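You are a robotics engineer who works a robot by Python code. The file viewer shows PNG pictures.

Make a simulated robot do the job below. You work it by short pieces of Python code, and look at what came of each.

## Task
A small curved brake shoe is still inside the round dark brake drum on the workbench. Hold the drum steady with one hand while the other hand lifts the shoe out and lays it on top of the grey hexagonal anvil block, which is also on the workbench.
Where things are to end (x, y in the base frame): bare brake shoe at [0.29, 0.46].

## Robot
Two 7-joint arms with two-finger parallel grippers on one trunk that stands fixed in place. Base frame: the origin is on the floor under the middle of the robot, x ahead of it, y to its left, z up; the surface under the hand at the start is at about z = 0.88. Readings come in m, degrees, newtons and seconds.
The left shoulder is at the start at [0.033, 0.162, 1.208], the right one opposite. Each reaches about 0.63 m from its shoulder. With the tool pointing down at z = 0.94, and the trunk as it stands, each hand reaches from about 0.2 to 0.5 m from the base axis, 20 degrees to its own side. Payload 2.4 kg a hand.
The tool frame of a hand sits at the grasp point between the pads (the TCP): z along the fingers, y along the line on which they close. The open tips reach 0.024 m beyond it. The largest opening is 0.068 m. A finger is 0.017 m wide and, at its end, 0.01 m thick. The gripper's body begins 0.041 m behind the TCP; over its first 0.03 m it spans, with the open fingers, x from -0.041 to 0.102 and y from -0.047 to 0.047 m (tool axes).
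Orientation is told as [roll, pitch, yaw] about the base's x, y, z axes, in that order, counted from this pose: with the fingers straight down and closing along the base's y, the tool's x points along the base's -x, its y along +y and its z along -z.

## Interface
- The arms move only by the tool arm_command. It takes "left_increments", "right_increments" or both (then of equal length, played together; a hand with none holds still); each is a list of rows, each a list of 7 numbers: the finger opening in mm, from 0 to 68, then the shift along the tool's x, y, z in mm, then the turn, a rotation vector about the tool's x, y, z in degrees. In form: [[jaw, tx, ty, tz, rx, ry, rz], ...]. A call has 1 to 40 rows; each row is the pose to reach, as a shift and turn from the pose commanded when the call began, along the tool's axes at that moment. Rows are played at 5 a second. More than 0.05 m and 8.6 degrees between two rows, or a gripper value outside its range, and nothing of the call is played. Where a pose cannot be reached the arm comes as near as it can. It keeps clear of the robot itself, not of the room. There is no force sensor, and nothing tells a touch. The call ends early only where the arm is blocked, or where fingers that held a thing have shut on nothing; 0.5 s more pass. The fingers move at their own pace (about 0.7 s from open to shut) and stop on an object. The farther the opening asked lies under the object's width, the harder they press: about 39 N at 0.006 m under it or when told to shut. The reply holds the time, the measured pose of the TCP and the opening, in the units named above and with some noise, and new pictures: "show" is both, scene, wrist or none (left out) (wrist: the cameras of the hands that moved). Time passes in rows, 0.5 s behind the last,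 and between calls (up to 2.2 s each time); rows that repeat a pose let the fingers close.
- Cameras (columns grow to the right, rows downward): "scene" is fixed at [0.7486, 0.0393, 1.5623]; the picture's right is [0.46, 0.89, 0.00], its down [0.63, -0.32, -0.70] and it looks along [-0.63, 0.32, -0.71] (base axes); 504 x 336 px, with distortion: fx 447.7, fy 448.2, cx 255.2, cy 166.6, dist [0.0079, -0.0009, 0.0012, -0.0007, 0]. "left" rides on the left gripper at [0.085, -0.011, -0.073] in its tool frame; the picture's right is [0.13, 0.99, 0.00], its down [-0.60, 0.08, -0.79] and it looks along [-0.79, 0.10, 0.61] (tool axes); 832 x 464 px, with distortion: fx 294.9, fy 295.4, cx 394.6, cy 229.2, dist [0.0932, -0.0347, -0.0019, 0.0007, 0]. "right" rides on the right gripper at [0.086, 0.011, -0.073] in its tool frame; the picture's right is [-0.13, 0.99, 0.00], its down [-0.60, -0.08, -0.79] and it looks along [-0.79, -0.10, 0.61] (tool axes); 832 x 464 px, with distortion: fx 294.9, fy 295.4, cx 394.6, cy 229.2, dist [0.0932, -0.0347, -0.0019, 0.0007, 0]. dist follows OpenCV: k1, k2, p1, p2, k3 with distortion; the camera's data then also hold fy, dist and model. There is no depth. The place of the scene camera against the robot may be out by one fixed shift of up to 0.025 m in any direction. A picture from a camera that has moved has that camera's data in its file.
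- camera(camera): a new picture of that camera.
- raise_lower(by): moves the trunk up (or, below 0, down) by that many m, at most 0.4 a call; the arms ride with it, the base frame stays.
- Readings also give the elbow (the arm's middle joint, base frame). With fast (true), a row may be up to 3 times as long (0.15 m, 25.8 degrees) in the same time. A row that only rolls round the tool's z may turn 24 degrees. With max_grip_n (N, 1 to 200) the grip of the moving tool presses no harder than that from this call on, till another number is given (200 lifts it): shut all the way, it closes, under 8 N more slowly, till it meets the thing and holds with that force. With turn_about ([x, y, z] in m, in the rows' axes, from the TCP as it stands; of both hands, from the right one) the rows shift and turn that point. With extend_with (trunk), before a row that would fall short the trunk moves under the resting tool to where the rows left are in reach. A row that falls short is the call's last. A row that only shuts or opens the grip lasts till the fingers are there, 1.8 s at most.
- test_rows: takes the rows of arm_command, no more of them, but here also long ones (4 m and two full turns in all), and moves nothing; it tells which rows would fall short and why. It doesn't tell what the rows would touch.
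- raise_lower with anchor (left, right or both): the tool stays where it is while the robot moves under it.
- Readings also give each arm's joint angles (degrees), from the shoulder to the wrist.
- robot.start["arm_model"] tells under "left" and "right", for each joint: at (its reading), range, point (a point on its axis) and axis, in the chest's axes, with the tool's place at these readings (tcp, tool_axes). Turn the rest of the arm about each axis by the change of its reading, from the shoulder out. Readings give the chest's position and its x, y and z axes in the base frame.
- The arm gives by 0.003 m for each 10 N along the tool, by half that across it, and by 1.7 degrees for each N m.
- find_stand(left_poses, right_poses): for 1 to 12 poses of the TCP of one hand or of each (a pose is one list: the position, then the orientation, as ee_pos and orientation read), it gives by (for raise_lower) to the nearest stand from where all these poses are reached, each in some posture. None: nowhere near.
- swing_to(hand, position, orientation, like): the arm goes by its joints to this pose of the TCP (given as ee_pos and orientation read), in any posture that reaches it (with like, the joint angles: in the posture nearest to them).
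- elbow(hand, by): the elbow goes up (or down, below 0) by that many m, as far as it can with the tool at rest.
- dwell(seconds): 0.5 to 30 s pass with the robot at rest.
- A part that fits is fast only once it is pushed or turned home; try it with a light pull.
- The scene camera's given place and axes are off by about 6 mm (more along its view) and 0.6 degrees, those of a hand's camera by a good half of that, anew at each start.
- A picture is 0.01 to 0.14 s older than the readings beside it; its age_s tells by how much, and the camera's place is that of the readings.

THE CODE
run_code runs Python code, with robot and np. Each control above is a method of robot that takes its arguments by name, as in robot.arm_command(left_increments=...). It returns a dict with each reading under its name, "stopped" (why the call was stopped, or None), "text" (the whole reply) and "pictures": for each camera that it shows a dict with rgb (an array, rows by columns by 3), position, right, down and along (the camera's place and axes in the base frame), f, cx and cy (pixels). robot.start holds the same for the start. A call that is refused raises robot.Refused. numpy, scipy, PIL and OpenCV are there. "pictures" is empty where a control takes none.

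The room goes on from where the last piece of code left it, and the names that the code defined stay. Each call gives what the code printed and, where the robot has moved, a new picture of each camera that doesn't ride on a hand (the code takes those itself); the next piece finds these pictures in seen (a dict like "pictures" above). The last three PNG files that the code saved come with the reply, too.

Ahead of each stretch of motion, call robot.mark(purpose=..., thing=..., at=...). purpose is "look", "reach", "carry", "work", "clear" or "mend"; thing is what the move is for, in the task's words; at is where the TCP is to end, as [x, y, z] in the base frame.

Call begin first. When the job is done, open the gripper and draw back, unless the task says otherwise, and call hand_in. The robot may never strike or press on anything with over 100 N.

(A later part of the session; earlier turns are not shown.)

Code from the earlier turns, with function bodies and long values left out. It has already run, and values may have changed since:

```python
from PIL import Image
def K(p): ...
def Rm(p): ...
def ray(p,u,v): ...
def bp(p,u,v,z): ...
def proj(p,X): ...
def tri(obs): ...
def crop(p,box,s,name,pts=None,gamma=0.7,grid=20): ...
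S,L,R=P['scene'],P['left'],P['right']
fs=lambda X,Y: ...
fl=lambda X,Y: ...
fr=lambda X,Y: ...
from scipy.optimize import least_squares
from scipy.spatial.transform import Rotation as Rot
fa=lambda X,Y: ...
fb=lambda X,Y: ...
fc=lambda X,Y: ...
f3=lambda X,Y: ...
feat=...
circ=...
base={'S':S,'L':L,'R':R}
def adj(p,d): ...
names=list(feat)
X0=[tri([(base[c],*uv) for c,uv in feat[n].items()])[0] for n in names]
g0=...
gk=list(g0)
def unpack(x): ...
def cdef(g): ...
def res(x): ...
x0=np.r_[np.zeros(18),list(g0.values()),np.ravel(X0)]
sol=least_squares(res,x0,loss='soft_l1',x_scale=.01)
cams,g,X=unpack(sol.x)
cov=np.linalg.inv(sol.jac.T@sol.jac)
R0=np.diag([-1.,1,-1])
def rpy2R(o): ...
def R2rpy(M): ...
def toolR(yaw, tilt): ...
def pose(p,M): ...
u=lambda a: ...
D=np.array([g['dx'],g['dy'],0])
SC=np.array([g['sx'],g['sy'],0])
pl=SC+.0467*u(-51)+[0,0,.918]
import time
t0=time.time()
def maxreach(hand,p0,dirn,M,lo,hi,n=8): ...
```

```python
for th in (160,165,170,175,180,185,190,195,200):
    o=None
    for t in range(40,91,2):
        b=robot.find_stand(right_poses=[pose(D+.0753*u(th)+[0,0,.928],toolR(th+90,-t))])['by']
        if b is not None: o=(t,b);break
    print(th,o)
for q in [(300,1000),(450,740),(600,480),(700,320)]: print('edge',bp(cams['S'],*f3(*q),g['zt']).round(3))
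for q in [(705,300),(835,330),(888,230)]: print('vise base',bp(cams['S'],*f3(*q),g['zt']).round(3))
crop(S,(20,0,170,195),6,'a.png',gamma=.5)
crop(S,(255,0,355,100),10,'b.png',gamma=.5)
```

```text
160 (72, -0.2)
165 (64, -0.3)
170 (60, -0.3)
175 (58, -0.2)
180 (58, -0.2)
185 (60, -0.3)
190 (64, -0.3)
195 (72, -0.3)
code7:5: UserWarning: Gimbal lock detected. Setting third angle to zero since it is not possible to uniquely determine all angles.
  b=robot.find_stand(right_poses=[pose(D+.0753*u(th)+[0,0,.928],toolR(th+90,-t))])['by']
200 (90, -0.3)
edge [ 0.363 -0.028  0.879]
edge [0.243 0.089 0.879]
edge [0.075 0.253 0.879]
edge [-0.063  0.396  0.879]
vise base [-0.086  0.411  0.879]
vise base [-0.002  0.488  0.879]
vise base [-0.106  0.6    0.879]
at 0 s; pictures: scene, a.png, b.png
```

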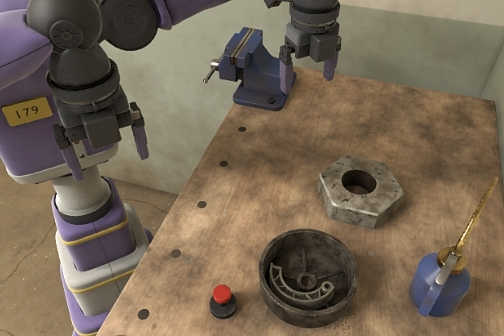

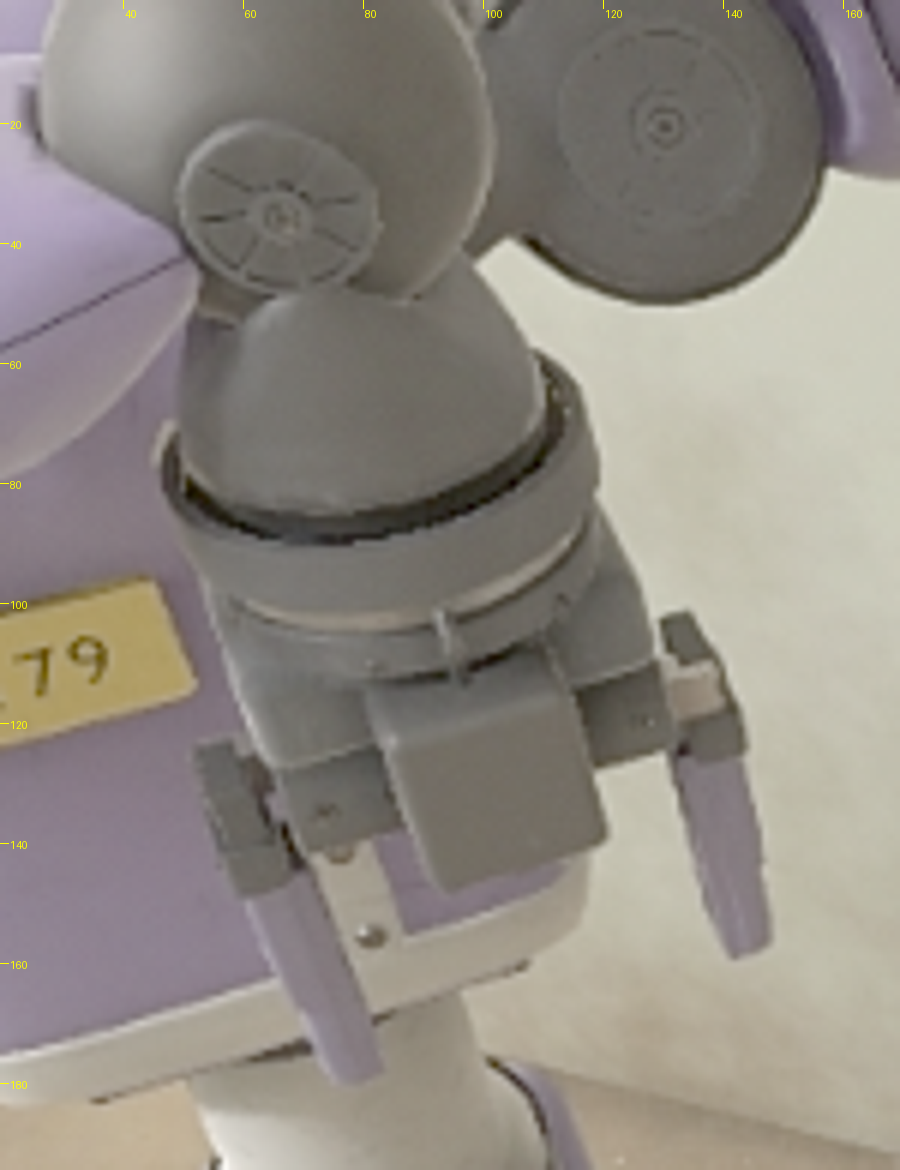

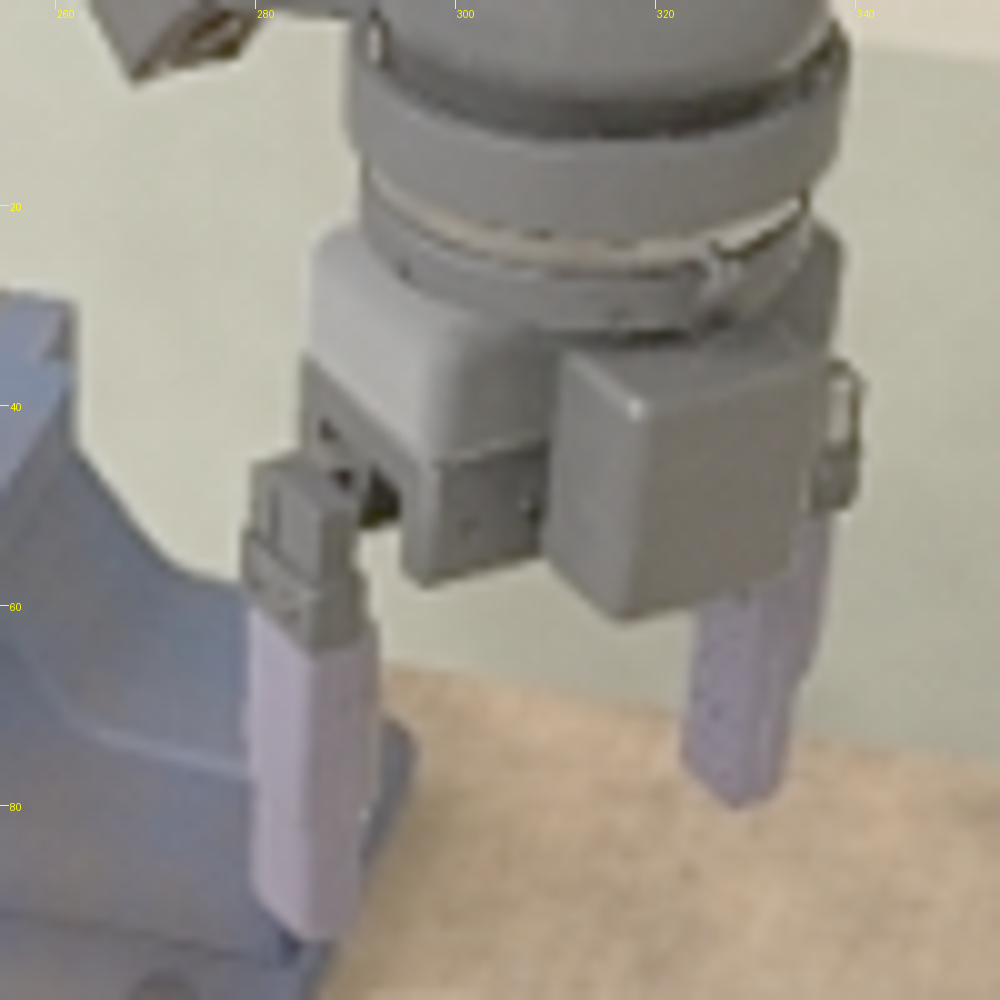

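```python
ga=lambda X,Y:(20+X/6-.5,Y/6-.5)
gb=lambda X,Y:(255+X/10-.5,Y/10-.5)
pL0=np.array(robot.start['left_ee_pos']);pR0=np.array(robot.start['right_ee_pos'])
def intool(p,pos,M):
    q=dict(p);q['position']=M.T@(np.array(p['position'])-pos)
    for k in['right','down','along']: q[k]=M.T@np.array(p[k])
    return q
cR=intool(cams['S'],pR0,R0);cL=intool(cams['S'],pL0,R0)
for n,a,b in [('box bot -y',(447,893),(620,622)),('box bot +y',(608,838),(790,578)),('box top -y',(395,742),(638,405)),('rail bot -y',(310,858),(422,588)),('rail top -y',(282,768),(435,462)),('tip-y front',(362,1080),(335,935)),('tip+y front',(752,955),(755,803))]:
    print(n,tri([(cR,*ga(*a)),(cL,*gb(*b))]))
def bpx(p,uv,x):
    d=ray(p,*uv);o=p['position'];return (o+d*(x-o[0])/d[0]).round(4)
for n,a,b,x in [('box bot -y',(447,893),(620,622),-.041),('box bot +y',(608,838),(790,578),-.041),('box top -y',(395,742),(638,405),-.041),('rail bot -y',(310,858),(422,588),-.02),('tip-y front',(362,1080),(335,935),-.0085),('tip+y front',(752,955),(755,803),-.0085)]:
    print(n,bpx(cR,ga(*a),x),bpx(cL,gb(*b),x))
crop(L,(190,130,610,410),3,'a.png',gamma=.5)
crop(R,(210,125,590,375),3,'b.png',gamma=.5)
```

```text
box bot -y (array([-0.03714304, -0.01220617, -0.03918165]), [array([-0. , -0.2]), array([0.1, 0.1])])
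box bot +y (array([-0.03647087,  0.0168318 , -0.03888577]), [array([0.3, 0.6]), array([-0.1, -0.4])])
box top -y (array([-0.03564026, -0.01220908, -0.07231471]), [array([-0.1, -0.2]), array([0.1, 0.1])])
rail bot -y (array([-0.01552154, -0.03186624, -0.03817622]), [array([-0.1, -0.2]), array([0.1, 0.2])])
rail top -y (array([-0.01465171, -0.03084032, -0.05781181]), [array([-0. , -0.1]), array([0., 0.])])
tip-y front (array([-0.00744045, -0.03791036,  0.02497898]), [array([0.1, 0.2]), array([-0. , -0.2])])
tip+y front (array([-0.00571134,  0.04097637,  0.02630498]), [array([-0. , -0.1]), array([0.1, 0.1])])
box bot -y [-0.041  -0.0123 -0.0422] [-0.041  -0.0151 -0.0423]
box bot +y [-0.041   0.0163 -0.0435] [-0.041   0.0136 -0.0415]
box top -y [-0.041  -0.0123 -0.076 ] [-0.041  -0.0162 -0.0762]
rail bot -y [-0.02   -0.0317 -0.0414] [-0.02   -0.0349 -0.0417]
tip-y front [-0.0085 -0.0379  0.0237] [-0.0085 -0.0384  0.0244]
tip+y front [-0.0085  0.0406  0.0239] [-0.0085  0.0387  0.0238]
at 0 s; pictures: a.png, b.png
```

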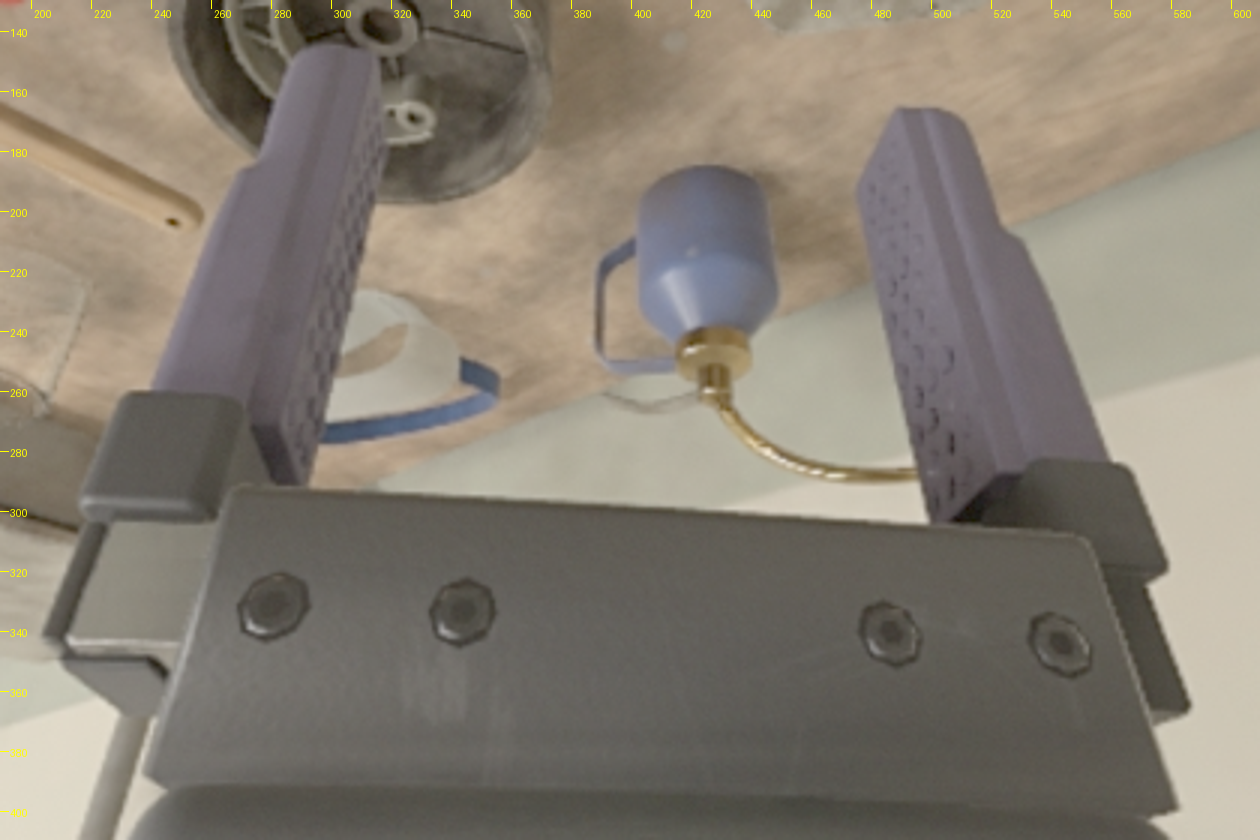

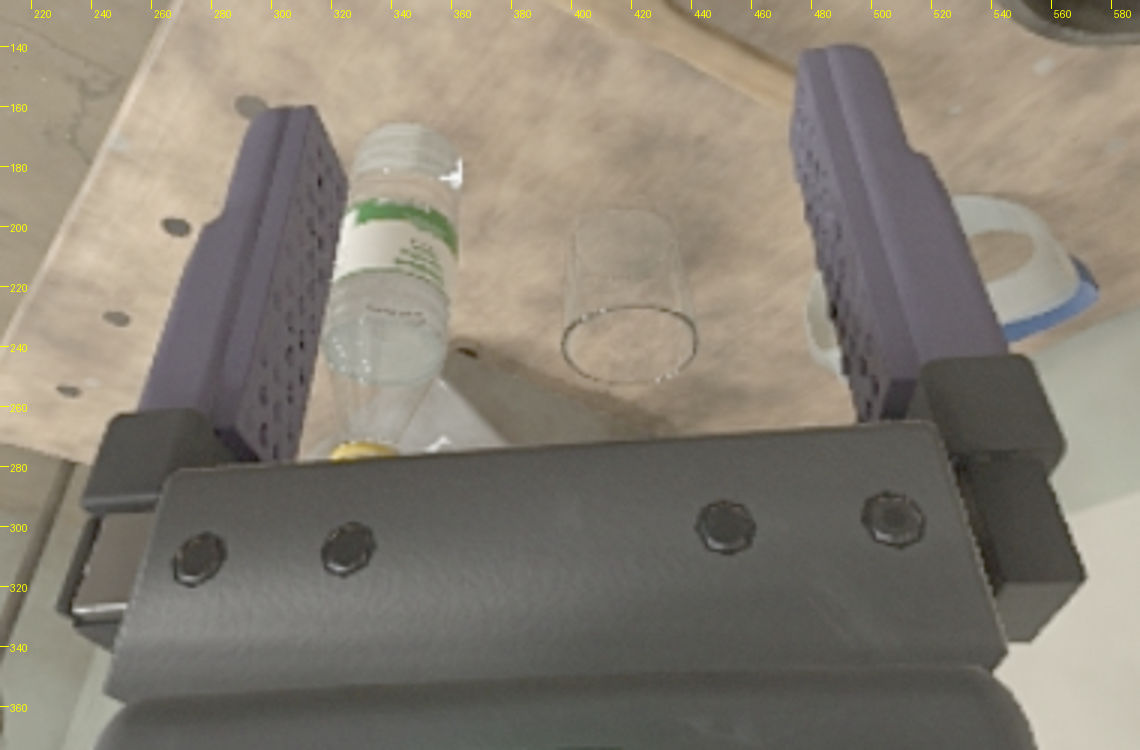

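```python
AM=robot.start['arm_model']
def fk(hand,q,cpos,cax):
    m=AM[hand];Rr=np.eye(3);t=np.zeros(3);pts=[]
    for i in range(7):
        p=np.array(m['point'][i]);a=np.array(m['axis'][i]);a=a/np.linalg.norm(a)
        pts.append(Rr@p+t)
        Ri=Rot.from_rotvec(a*np.radians(q[i]-m['at'][i])).as_matrix()
        t=t+Rr@(p-Ri@p);Rr=Rr@Ri
    C=np.array(cax).T
    W=lambda x:np.array(cpos)+C@(x+np.array([.004,.0035,-.001]))
    return W(Rr@np.array(m['tcp'])+t),C@Rr@np.array(m['tool_axes']).T,[W(p) for p in pts]
def chest(by):
    dx=np.interp(by,[-.4,-.3,-.2,-.1,0],[.074,.049,.027,.0117,0]);pit=np.radians(3.35)+dx/.3
    return np.array([.0183+dx,.0035,1.2081+by]),Rot.from_euler('y',pit).as_matrix().T
def ik(hand,p,M,ch,q0,ez=None):
    lo,hi=np.array(AM[hand]['range']).T
    def f(q):
        a,B,pts=fk(hand,q,*ch)
        r=np.r_[(a-p)*1000,Rot.from_matrix(B@M.T).as_rotvec()*200,(q-q0)*.003]
        return r if ez is None else np.r_[r,(pts[3][2]-ez)*20]
    s=least_squares(f,np.clip(q0,lo+.1,hi-.1),bounds=(lo,hi));return s.x,np.linalg.norm(s.fun[:6])
def rpose(th,t,dz=0.0,back=.012):
    return D+.0753*u(th)+back*u(th+90)+[0,0,g['zr']+dz],toolR(th+90,-t)
def lpose(al,z): return SC+.0467*u(al)+[0,0,z],toolR(al+90,0)
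for th in (160,165,170,175,180):
    o=None
    for t in range(40,91,2):
        b=robot.find_stand(right_poses=[pose(*rpose(th,t))])['by']
        if b is not None and b>-.25: o=(t,b);break
    print(th,o)
for by in(-.15,-.2):
    ch=chest(by)
    for th,t in((170,56),(175,55),(165,60)):
        q,e=ik('right',*rpose(th,t),ch,np.array(AM['right']['at']));print(by,th,t,q.round(0),round(e,2),[x.round(3) for x in fk('right',q,*ch)[2][3:6:2]])
    for al,z in((-35,.918),(-35,.98),(-45,.918)):
        q,e=ik('left',*lpose(al,z),ch,np.array(AM['left']['at']));print(by,al,z,q.round(0),round(e,2),[x.round(3) for x in fk('left',q,*ch)[2][3:6:2]])
for x in (.46,.47,.48,.49):
    d=R0.T@(np.array([x,.162,1.05])-pL0)*1000
    print(x,robot.test_rows(left_increments=[[68,*d,0,0,0]])['text'])
```

```text
160 (62, -0.2)
165 (58, -0.2)
170 (54, -0.2)
175 (52, -0.2)
180 (52, -0.2)
-0.15 170 56 [  77.  -23.  -73.   58. -114.   45.   -6.] 0.0 [array([ 0.258, -0.042,  0.992]), array([0.334, 0.165, 1.02 ])]
-0.15 175 55 [  77.  -23.  -70.   56. -107.   48.  -17.] 0.0 [array([ 0.259, -0.044,  0.993]), array([0.347, 0.158, 1.023])]
-0.15 165 60 [  75.  -23.  -73.   61. -125.   41.    5.] 0.0 [array([ 0.254, -0.042,  0.982]), array([0.321, 0.168, 1.01 ])]
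-0.15 -35 0.918 [-55. 147.  34.  61. 132. -72.  64.] 0.0 [array([0.251, 0.284, 1.136]), array([0.466, 0.27 , 1.084])]
-0.15 -35 0.98 [-51. 147.  42.  55. 129. -84.  63.] 0.0 [array([0.244, 0.281, 1.152]), array([0.466, 0.27 , 1.146])]
-0.15 -45 0.918 [-53. 147.  33.  65. 132. -70.  56.] 0.0 [array([0.248, 0.284, 1.142]), array([0.461, 0.264, 1.084])]
-0.2 170 56 [  86.  -23.  -70.   62. -112.   50.   -0.] 0.0 [array([ 0.272, -0.042,  0.969]), array([0.334, 0.165, 1.02 ])]
-0.2 175 55 [  85.  -23.  -67.   60. -106.   53.  -11.] 0.0 [array([ 0.273, -0.044,  0.968]), array([0.347, 0.158, 1.023])]
-0.2 165 60 [  84.  -23.  -71.   65. -122.   46.   10.] 0.0 [array([ 0.27 , -0.042,  0.96 ]), array([0.321, 0.168, 1.01 ])]
-0.2 -35 0.918 [-46. 147.  34.  61. 133. -79.  64.] 0.0 [array([0.246, 0.284, 1.11 ]), array([0.466, 0.27 , 1.084])]
-0.2 -35 0.98 [-46. 147.  49.  50. 125. -95.  63.] 0.0 [array([0.247, 0.279, 1.113]), array([0.466, 0.27 , 1.146])]
-0.2 -45 0.918 [-44. 147.  32.  65. 134. -77.  55.] 0.0 [array([0.242, 0.284, 1.116]), array([0.461, 0.264, 1.084])]
0.46 left hand would fall short: row 1 (row 1: joint 1, 2 at its end (1 is at the shoulder); short by 0.036 m and 0.0 degrees; another posture of the arm reaches the last pose; with extend_with the robot looks for a place from which the rows are in reach)
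0.47 left hand would fall short: row 1 (row 1: joint 1, 2 at its end (1 is at the shoulder); short by 0.045 m and 0.0 degrees; another posture of the arm reaches the last pose; with extend_with the robot looks for a place from which the rows are in reach)
0.48 left hand would fall short: row 1 (row 1: joint 1, 2 at its end (1 is at the shoulder); short by 0.054 m and 0.0 degrees; another posture of the arm reaches the last pose; with extend_with the robot looks for a place from which the rows are in reach)
0.49 left hand would fall short: row 1 (row 1: joint 1, 2 at its end (1 is at the shoulder); short by 0.063 m and 0.0 degrees; another posture of the arm reaches the last pose; with extend_with the robot looks for a place from which the rows are in reach)
at 0 s; pictures: scene
```

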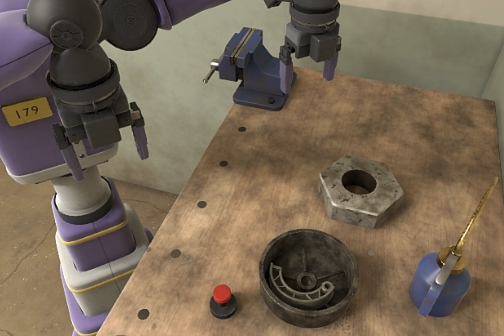

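```python
for x in (.47,.48,.49,.50,.52):
    d=R0.T@(np.array([x,-.162,1.05])-pR0)*1000
    print(x,robot.test_rows(right_increments=[[68,*d,0,0,0]])['text'])
def segd(p,a,b):
    t=np.clip((p-a)@(b-a)/((b-a)@(b-a)),0,1);return np.linalg.norm(p-a-t*(b-a))
for by in(-.08,-.1,-.12,-.15,-.2):
    ch=chest(by)
    for th,t in((170,56),(165,58),(165,62),(160,62)):
        p,M=rpose(th,t)
        q,e=ik('right',p,M,ch,np.array(AM['right']['at']));pts=fk('right',q,*ch)[2]
        cam=p+M@np.array([.086+.008,.011,-.073-.006])
        o=[]
        for al in(-30,-40):
            ql,el=ik('left',*lpose(al,.92),ch,np.array(AM['left']['at']),ez=1.3);pl_=fk('left',ql,*ch)[2]
            o.append((al,round(el,1),round(ql[3]),round(segd(cam,pl_[3],pl_[5]),3)))
        print(by,th,t,q.round(0),round(e,2),round(np.linalg.norm(pts[5]-pts[1]),3),o)
print(proj(cams['S'],[L['position'],R['position']]))
```

```text
0.47 every row is in reach
0.48 every row is in reach
0.49 every row is in reach
0.5 right hand would fall short: row 1 (row 1: joint 7 at its end (1 is at the shoulder); short by 0.004 m and 0.0 degrees; another posture of the arm reaches the last pose; with extend_with the robot looks for a place from which the rows are in reach)
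0.52 right hand would fall short: row 1 (row 1: joint 7 at its end (1 is at the shoulder); short by 0.04 m and 0.0 degrees; no clear posture reaches the last pose from here; it does with the tool turned by [21.0, -21.0, 0.0] degrees about the base axes; with extend_with the robot looks for a place from which the rows are in reach)
-0.08 170 56 [ 75. -23. -90.  49. -97.  28. -15.] 4.42 0.441 [(-30, np.float64(0.1), 52, np.float64(0.071)), (-40, np.float64(0.1), 56, np.float64(0.072))]
-0.08 165 58 [  73.  -23.  -90.   51. -113.   26.    1.] 6.2 0.437 [(-30, np.float64(0.1), 52, np.float64(0.073)), (-40, np.float64(0.1), 56, np.float64(0.074))]
-0.08 165 62 [  71.  -23.  -90.   50. -112.   21.   -1.] 2.25 0.439 [(-30, np.float64(0.1), 52, np.float64(0.073)), (-40, np.float64(0.1), 56, np.float64(0.074))]
-0.08 160 62 [  70.  -23.  -90.   54. -132.   23.   20.] 7.94 0.434 [(-30, np.float64(0.1), 52, np.float64(0.075)), (-40, np.float64(0.1), 56, np.float64(0.076))]
-0.1 170 56 [ 79. -23. -90.  51. -97.  30. -11.] 1.2 0.438 [(-30, np.float64(0.1), 54, np.float64(0.068)), (-40, np.float64(0.1), 58, np.float64(0.069))]
-0.1 165 58 [  77.  -23.  -90.   54. -112.   28.    5.] 3.11 0.434 [(-30, np.float64(0.1), 54, np.float64(0.07)), (-40, np.float64(0.1), 58, np.float64(0.071))]
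-0.1 165 62 [  69.  -23.  -80.   54. -120.   29.   -2.] 0.0 0.434 [(-30, np.float64(0.1), 54, np.float64(0.07)), (-40, np.float64(0.1), 58, np.float64(0.071))]
-0.1 160 62 [  74.  -23.  -90.   56. -131.   25.   23.] 4.84 0.431 [(-30, np.float64(0.1), 54, np.float64(0.072)), (-40, np.float64(0.1), 58, np.float64(0.073))]
-0.12 170 56 [  76.  -23.  -79.   54. -108.   38.  -10.] 0.0 0.434 [(-30, np.float64(0.1), 57, np.float64(0.063)), (-40, np.float64(0.1), 61, np.float64(0.065))]
-0.12 165 58 [  81.  -23.  -90.   56. -111.   30.    8.] 0.5 0.431 [(-30, np.float64(0.1), 57, np.float64(0.064)), (-40, np.float64(0.1), 61, np.float64(0.066))]
-0.12 165 62 [  68.  -23.  -74.   58. -126.   35.   -1.] 0.0 0.428 [(-30, np.float64(0.1), 57, np.float64(0.065)), (-40, np.float64(0.1), 61, np.float64(0.067))]
-0.12 160 62 [  79.  -23.  -90.   58. -130.   28.   26.] 2.28 0.427 [(-30, np.float64(0.1), 57, np.float64(0.066)), (-40, np.float64(0.1), 61, np.float64(0.068))]
-0.15 170 56 [  77.  -23.  -73.   58. -114.   45.   -6.] 0.0 0.428 [(-30, np.float64(0.1), 59, np.float64(0.058)), (-40, np.float64(0.1), 63, np.float64(0.06))]
-0.15 165 58 [  80.  -23.  -79.   60. -119.   40.    7.] 0.0 0.425 [(-30, np.float64(0.1), 59, np.float64(0.059)), (-40, np.float64(0.1), 63, np.float64(0.062))]
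-0.15 165 62 [  71.  -23.  -70.   62. -128.   41.    2.] 0.0 0.421 [(-30, np.float64(0.1), 59, np.float64(0.06)), (-40, np.float64(0.1), 63, np.float64(0.062))]
-0.15 160 62 [  82.  -23.  -86.   62. -129.   33.   26.] 0.01 0.422 [(-30, np.float64(0.1), 59, np.float64(0.061)), (-40, np.float64(0.1), 63, np.float64(0.063))]
-0.2 170 56 [  86.  -23.  -70.   62. -112.   50.   -0.] 0.0 0.422 [(-30, np.float64(0.1), 59, np.float64(0.047)), (-40, np.float64(0.1), 63, np.float64(0.05))]
-0.2 165 58 [  88.  -23.  -75.   64. -117.   45.   12.] 0.0 0.419 [(-30, np.float64(0.1), 59, np.float64(0.048)), (-40, np.float64(0.1), 63, np.float64(0.051))]
-0.2 165 62 [  80.  -23.  -68.   67. -126.   47.    9.] 0.0 0.413 [(-30, np.float64(0.1), 59, np.float64(0.049)), (-40, np.float64(0.1), 63, np.float64(0.051))]
-0.2 160 62 [  89.  -23.  -80.   66. -127.   41.   26.] 0.0 0.415 [(-30, np.float64(0.1), 59, np.float64(0.049)), (-40, np.float64(0.1), 63, np.float64(0.052))]
[[276.5582143    3.13249923]
 [ 82.29797235  58.87922669]]
at 0 s; pictures: scene
```

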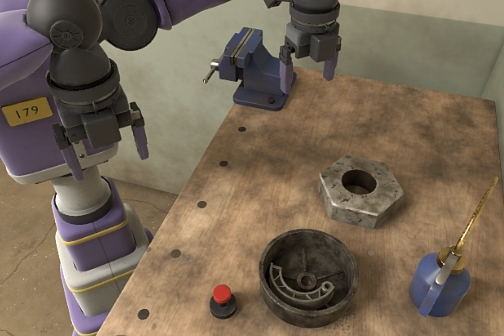

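```python
cmd={'left':(pL0.copy(),rpy2R([0,0,0])),'right':(pR0.copy(),rpy2R([0,0,0]))}
def mkrows(hand,wps):
    p0,M0=cmd[hand]
    return [[float(j)]+[float(v) for v in M0.T@(np.array(p)-p0)*1000]+[float(v) for v in Rot.from_matrix(M0.T@M).as_rotvec(degrees=True)] for j,p,M in wps]
def emu(by,p,M):
    c1,A1=chest(by);c0,A0=chest(0);T=A0.T@A1
    return c0+T@(np.array(p)-c1),T@M
for by in(-.09,-.11,-.13,-.16):
    for th,t in((165,60),(168,59),(170,58),(175,56)):
        rr=mkrows('right',[(25,*emu(by,*rpose(th,t,.03))),(7,*emu(by,*rpose(th,t))),(7,*emu(by,*rpose(th,t)))])
        ll=mkrows('left',[(28,*emu(by,*lpose(-35,.98))),(28,*emu(by,*lpose(-35,.96))),(28,*emu(by,*lpose(-35,.919)))])
        print(by,th,t,'|',robot.test_rows(right_increments=rr)['text'][:200],'|',robot.test_rows(left_increments=ll)['text'][:200],'|',robot.test_rows(left_increments=ll,right_increments=rr)['text'][:400])
```

```text
-0.09 165 60 | right hand would fall short: row 2, 3 (row 2: joint 2 at its end (1 is at the shoulder); short by 0.017 m and 0.0 degrees; the last pose is in reach with the trunk moved by -0.05 m; with extend_with t | left hand would fall short: row 3 (row 3: joint 1, 2 at its end (1 is at the shoulder); short by 0.02 m and 0.0 degrees; another posture of the arm reaches the last pose; with extend_with the robot lo | left hand would fall short: row 3 (row 3: joint 1, 2 at its end (1 is at the shoulder); short by 0.017 m and 0.0 degrees; another posture of the arm reaches the last pose; with extend_with the robot looks for a place from which the rows are in reach)
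right hand would fall short: row 2, 3 (row 2: joint 2 at its end (1 is at the shoulder); short by 0.017 m and 0.0 degrees; the last pose is in reach 
-0.09 168 59 | right hand would fall short: row 2 (row 2: joint 2 at its end (1 is at the shoulder); short by 0.004 m and 0.0 degrees; the last pose is in reach with the trunk moved by -0.1 m; with extend_with the r | left hand would fall short: row 3 (row 3: joint 1, 2 at its end (1 is at the shoulder); short by 0.02 m and 0.0 degrees; another posture of the arm reaches the last pose; with extend_with the robot lo | left hand would fall short: row 3 (row 3: joint 1, 2 at its end (1 is at the shoulder); short by 0.017 m and 0.0 degrees; another posture of the arm reaches the last pose; with extend_with the robot looks for a place from which the rows are in reach)
right hand would fall short: row 2 (row 2: joint 2 at its end (1 is at the shoulder); short by 0.004 m and 0.0 degrees; the last pose is in reach wit
-0.09 170 58 | right hand would fall short: row 2 (row 2: joint 2 at its end (1 is at the shoulder); short by 0.004 m and 0.0 degrees; the last pose is in reach with the trunk moved by -0.1 m; with extend_with the r | left hand would fall short: row 3 (row 3: joint 1, 2 at its end (1 is at the shoulder); short by 0.02 m and 0.0 degrees; another posture of the arm reaches the last pose; with extend_with the robot lo | left hand would fall short: row 3 (row 3: joint 1, 2 at its end (1 is at the shoulder); short by 0.02 m and 0.0 degrees; another posture of the arm reaches the last pose; with extend_with the robot looks for a place from which the rows are in reach)
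right hand would fall short: row 2 (row 2: joint 2 at its end (1 is at the shoulder); short by 0.004 m and 0.0 degrees; the last pose is in reach with
-0.09 175 56 | right hand would fall short: row 2 (row 2: joint 2 at its end (1 is at the shoulder); short by 0.004 m and 0.0 degrees; the last pose is in reach with the trunk moved by -0.05 m; with extend_with the  | left hand would fall short: row 3 (row 3: joint 1, 2 at its end (1 is at the shoulder); short by 0.02 m and 0.0 degrees; another posture of the arm reaches the last pose; with extend_with the robot lo | left hand would fall short: row 3 (row 3: joint 1, 2 at its end (1 is at the shoulder); short by 0.02 m and 0.0 degrees; another posture of the arm reaches the last pose; with extend_with the robot looks for a place from which the rows are in reach)
right hand would fall short: row 2 (row 2: joint 2 at its end (1 is at the shoulder); short by 0.004 m and 0.0 degrees; the last pose is in reach with
-0.11 165 60 | every row is in reach | every row is in reach | every row is in reach
-0.11 168 59 | every row is in reach | every row is in reach | every row is in reach
-0.11 170 58 | every row is in reach | every row is in reach | every row is in reach
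-0.11 175 56 | every row is in reach | every row is in reach | every row is in reach
-0.13 165 60 | every row is in reach | every row is in reach | every row is in reach
-0.13 168 59 | every row is in reach | every row is in reach | every row is in reach
-0.13 170 58 | every row is in reach | every row is in reach | every row is in reach
-0.13 175 56 | every row is in reach | every row is in reach | every row is in reach
-0.16 165 60 | every row is in reach | every row is in reach | every row is in reach
-0.16 168 59 | every row is in reach | every row is in reach | every row is in reach
-0.16 170 58 | every row is in reach | every row is in reach | every row is in reach
-0.16 175 56 | every row is in reach | every row is in reach | every row is in reach
at 0 s; pictures: scene
```

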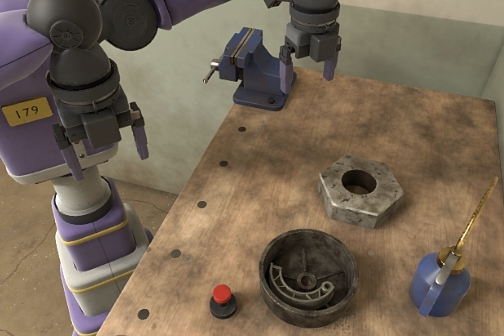

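```python
by=-.13
rr=mkrows('right',[(25,*emu(by,*rpose(168,58,.03))),(7,*emu(by,*rpose(168,58))),(7,*emu(by,*rpose(168,58)))])
for al,z in((-35,.919),(-35,.905),(-35,.89),(-42,.919),(-50,.919),(-60,.919),(-80,.919)):
    ll=mkrows('left',[(28,*emu(by,*lpose(-35,.98))),(28,*emu(by,*lpose(-35,.96))),(28,*emu(by,*lpose(al,z)))])
    print(al,z,robot.test_rows(left_increments=ll,right_increments=rr)['text'][:300])
robot.mark(purpose='reach',thing='brake drum',at=[float(v) for v in rpose(168,58)[0]])
r=robot.raise_lower(by=-.13);print(r['text'])
P1={}
for c in ['scene','left','right']:
    P1[c]=robot.camera(camera=c)['pictures'][c]
    im=Image.fromarray(P1[c]['rgb'])
    if c=='scene': im=im.resize((1512,1008),Image.LANCZOS)
    im.save(c+'1.png')
```

```text
-35 0.919 every row is in reach
-35 0.905 every row is in reach
-35 0.89 left hand would fall short: row 3 (row 3: the arm would meet the other arm; short by 0.016 m and 0.0 degrees; another posture of the arm reaches the last pose; with extend_with the robot looks for a place from which the rows are in reach)
-42 0.919 every row is in reach
-50 0.919 every row is in reach
-60 0.919 left hand would fall short: row 3 (row 3: the arm would meet the other arm; short by 0.014 m and 8.0 degrees; another posture of the arm reaches the last pose; with extend_with the robot looks for a place from which the rows are in reach)
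-80 0.919 left hand would fall short: row 3 (row 3: the arm would meet the other arm; short by 0.032 m and 27.0 degrees; another posture of the arm reaches the last pose; with extend_with the robot looks for a place from which the rows are in reach)
clock: 2.1
left_ee_pos: [0.2543, 0.3856, 1.038]
left_orientation: [-0.1, 0.1, -0.1]
left_gripper_width: 0.068
left_joint angles: [42.0, 103.7, -14.0, 103.7, 106.7, -107.8, 10.6]
left_elbow: [0.0418, 0.3983, 1.1308]
right_ee_pos: [0.3218, 0.0612, 1.0622]
right_orientation: [-0.2, 0.1, 0.0]
right_gripper_width: 0.0682
right_joint angles: [111.8, 1.3, -70.4, 82.9, -77.0, 111.0, -93.4]
right_elbow: [0.2798, -0.1424, 1.1467]
trunk travel left (down, up): [-0.292, 0.558]
chest position: [0.0336, 0.0023, 1.0757]
chest axes: [[0.9922, -0.0003, -0.1245], [0.0, 1.0, -0.0027], [0.1245, 0.0027, 0.9922]]
at 2 s; pictures: scene, scene1.png, left1.png, right1.png
```

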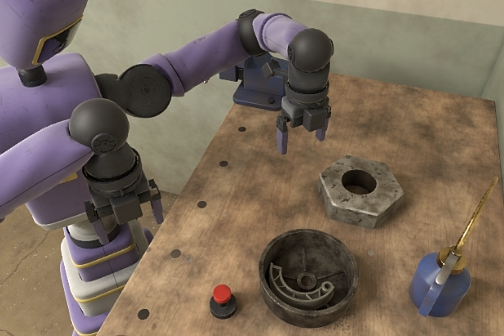

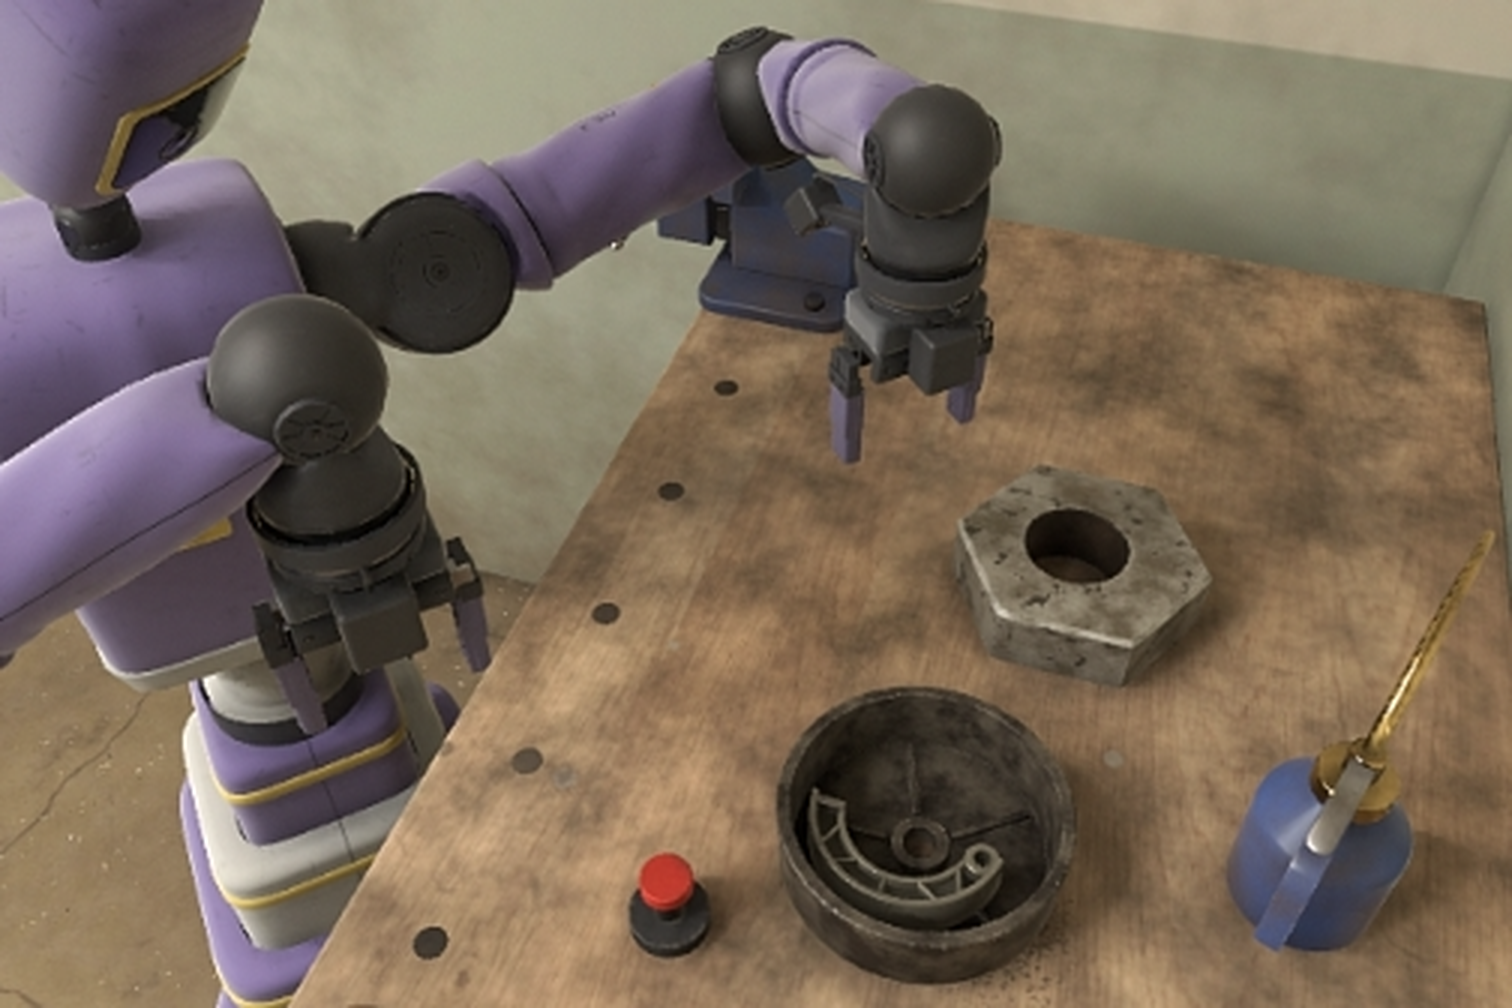

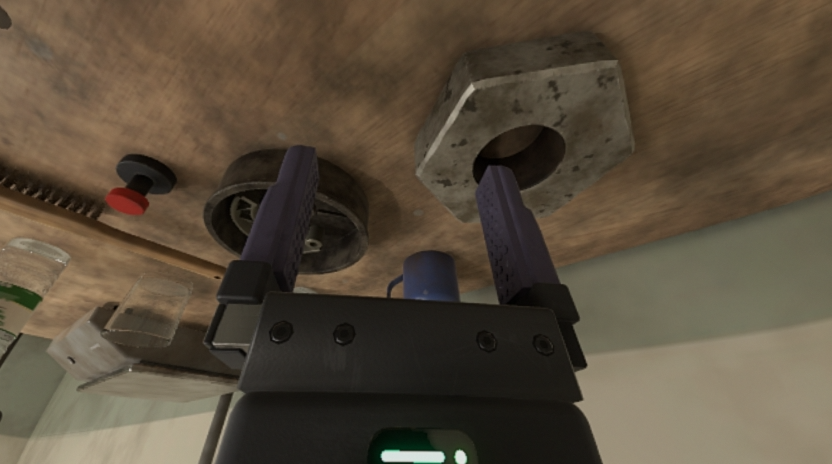

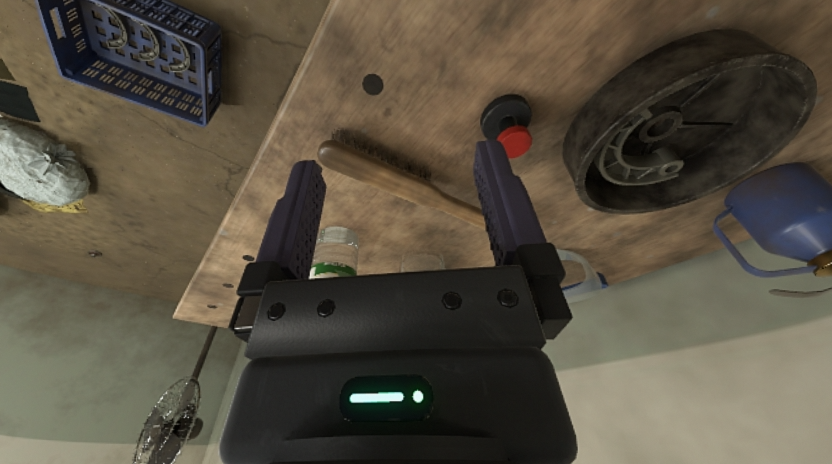

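```python
from scipy.spatial.transform import Slerp
def sync(r,hands=('left','right')):
    for h in hands: cmd[h]=(np.array(r[h+'_ee_pos']),rpy2R(r[h+'_orientation']))
sync(r)
def ease(n,a=.25):
    t=np.linspace(0,1,401);v=np.minimum(1,np.minimum(t,1-t)/a);s=np.cumsum(v);s=(s-s[0])/(s[-1]-s[0])
    return np.interp(np.arange(1,n+1)/n,t,s)
def line(a,b,j0,j1,n,back=0.):
    (p0,M0),(p1,M1)=a,b
    sl=Slerp([0,1],Rot.from_matrix([M0,M1]));o=[]
    w0=p0-back*M0[:,2];w1=p1-back*M1[:,2]
    for s in ease(n):
        M=sl(min(s,1)).as_matrix();o.append((j0+(j1-j0)*s,w0+(w1-w0)*s+back*M[:,2],M))
    return o
def jaws(w,js): return [(j,p,M) for j,(_,p,M) in zip(js,w)]
n=19
wl=line(cmd['left'],lpose(-42,.975),68,28,16);wl+=[wl[-1]]*(n-16)
wr=line(cmd['right'],rpose(168,58,.032,.024),68,28,n,back=.166)
js=[max(28,68-4*max(0,i-3)) for i in range(n)]
wl=jaws(wl,js);wr=jaws(wr,js)
print(np.array([w[1] for w in wr]).round(3))
print(robot.test_rows(left_increments=mkrows('left',wl),right_increments=mkrows('right',wr))['text'])
# whole job dry run
A=np.array([g['ax'],g['ay'],0])
wl2=wl+[wl[-1],(28,*lpose(-42,.918)),(28,*lpose(-42,.985)),(28,np.array([.45,.37,.99]),toolR(30,0)),(28,np.array([.38,.44,.99]),toolR(0,0)),(28,A+.05*u(240)+[0,0,.98],toolR(-30,0)),(28,A+.05*u(240)+[0,0,.95],toolR(-30,0))]
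wr2=wr+[(28,*rpose(168,58))]*7
print(robot.test_rows(left_increments=mkrows('left',wl2),right_increments=mkrows('right',wr2))['text'])
```

```text
[[0.321 0.063 1.061]
 [0.318 0.069 1.057]
 [0.315 0.078 1.05 ]
 [0.31  0.091 1.042]
 [0.305 0.109 1.032]
 [0.301 0.127 1.023]
 [0.299 0.146 1.014]
 [0.299 0.165 1.007]
 [0.3   0.184 1.   ]
 [0.303 0.202 0.994]
 [0.307 0.219 0.988]
 [0.313 0.235 0.983]
 [0.32  0.25  0.978]
 [0.329 0.263 0.973]
 [0.338 0.275 0.968]
 [0.346 0.283 0.964]
 [0.351 0.288 0.962]
 [0.355 0.29  0.96 ]
 [0.356 0.291 0.959]]
every row is in reach
every row is in reach
at 2 s; pictures: scene
```

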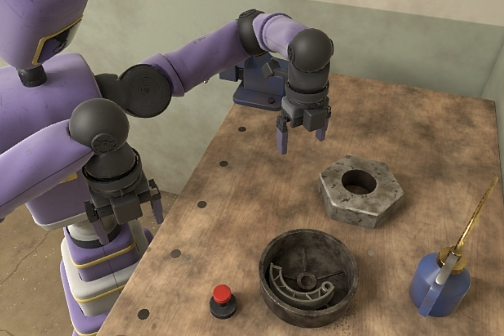

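```python
def go(left=None,right=None,**kw):
    a={}
    if left: a['left_increments']=mkrows('left',left)
    if right: a['right_increments']=mkrows('right',right)
    r=robot.arm_command(**a,**kw)
    for h,w in(('left',left),('right',right)):
        if w:
            cmd[h]=(np.array(w[-1][1]),w[-1][2])
            print(h,'err mm',((np.array(r[h+'_ee_pos'])-cmd[h][0])*1000).round(1),'deg',Rot.from_matrix(rpy2R(r[h+'_orientation'])@cmd[h][1].T).as_rotvec(degrees=True).round(1))
    print(r['stopped'],r['text']);return r
def snap(tag):
    Q={}
    for c in ['scene','left','right']:
        Q[c]=robot.camera(camera=c)['pictures'][c]
        im=Image.fromarray((255*(Q[c]['rgb']/255.)**.7).astype(np.uint8))
        im=im.resize((1512,1008) if c=='scene' else (1664,928),Image.LANCZOS)
        im.save(c+tag+'.png')
    return Q
robot.mark(purpose='reach',thing='brake drum',at=[float(v) for v in rpose(168,58)[0]])
r=go(wl,wr);P2=snap('2')
```

```text
left err mm [-0.8 -0.1 -0.1] deg [ 0.1 -0.3  0.2]
right err mm [-1.8 -0.1  1.3] deg [0.1 0.1 0.2]
None clock: 7.0
left_ee_pos: [0.4622, 0.2653, 0.9749]
left_orientation: [-0.2, -0.3, 48.2]
left_gripper_width: 0.0281
left_joint angles: [-51.2, 145.4, 40.4, 61.2, 127.2, -78.8, 59.6]
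left_elbow: [0.2382, 0.2835, 1.1693]
right_ee_pos: [0.3541, 0.2912, 0.9608]
right_orientation: [-0.2, 58.1, -102.0]
right_gripper_width: 0.028
right_joint angles: [89.3, -17.3, -87.5, 66.3, -106.8, 33.5, 9.5]
right_elbow: [0.2674, -0.0695, 1.051]
left joints allow a turn about the tool's z of: [230.0, -110.0]
right joints allow a turn about the tool's z of: [180.0, -180.0]
trunk travel left (down, up): [-0.292, 0.558]
chest position: [0.0354, 0.0039, 1.0776]
chest axes: [[0.9922, -0.0003, -0.125], [0.0, 1.0, -0.0026], [0.125, 0.0026, 0.9922]]
at 7 s; pictures: scene, scene2.png, left2.png, right2.png
```

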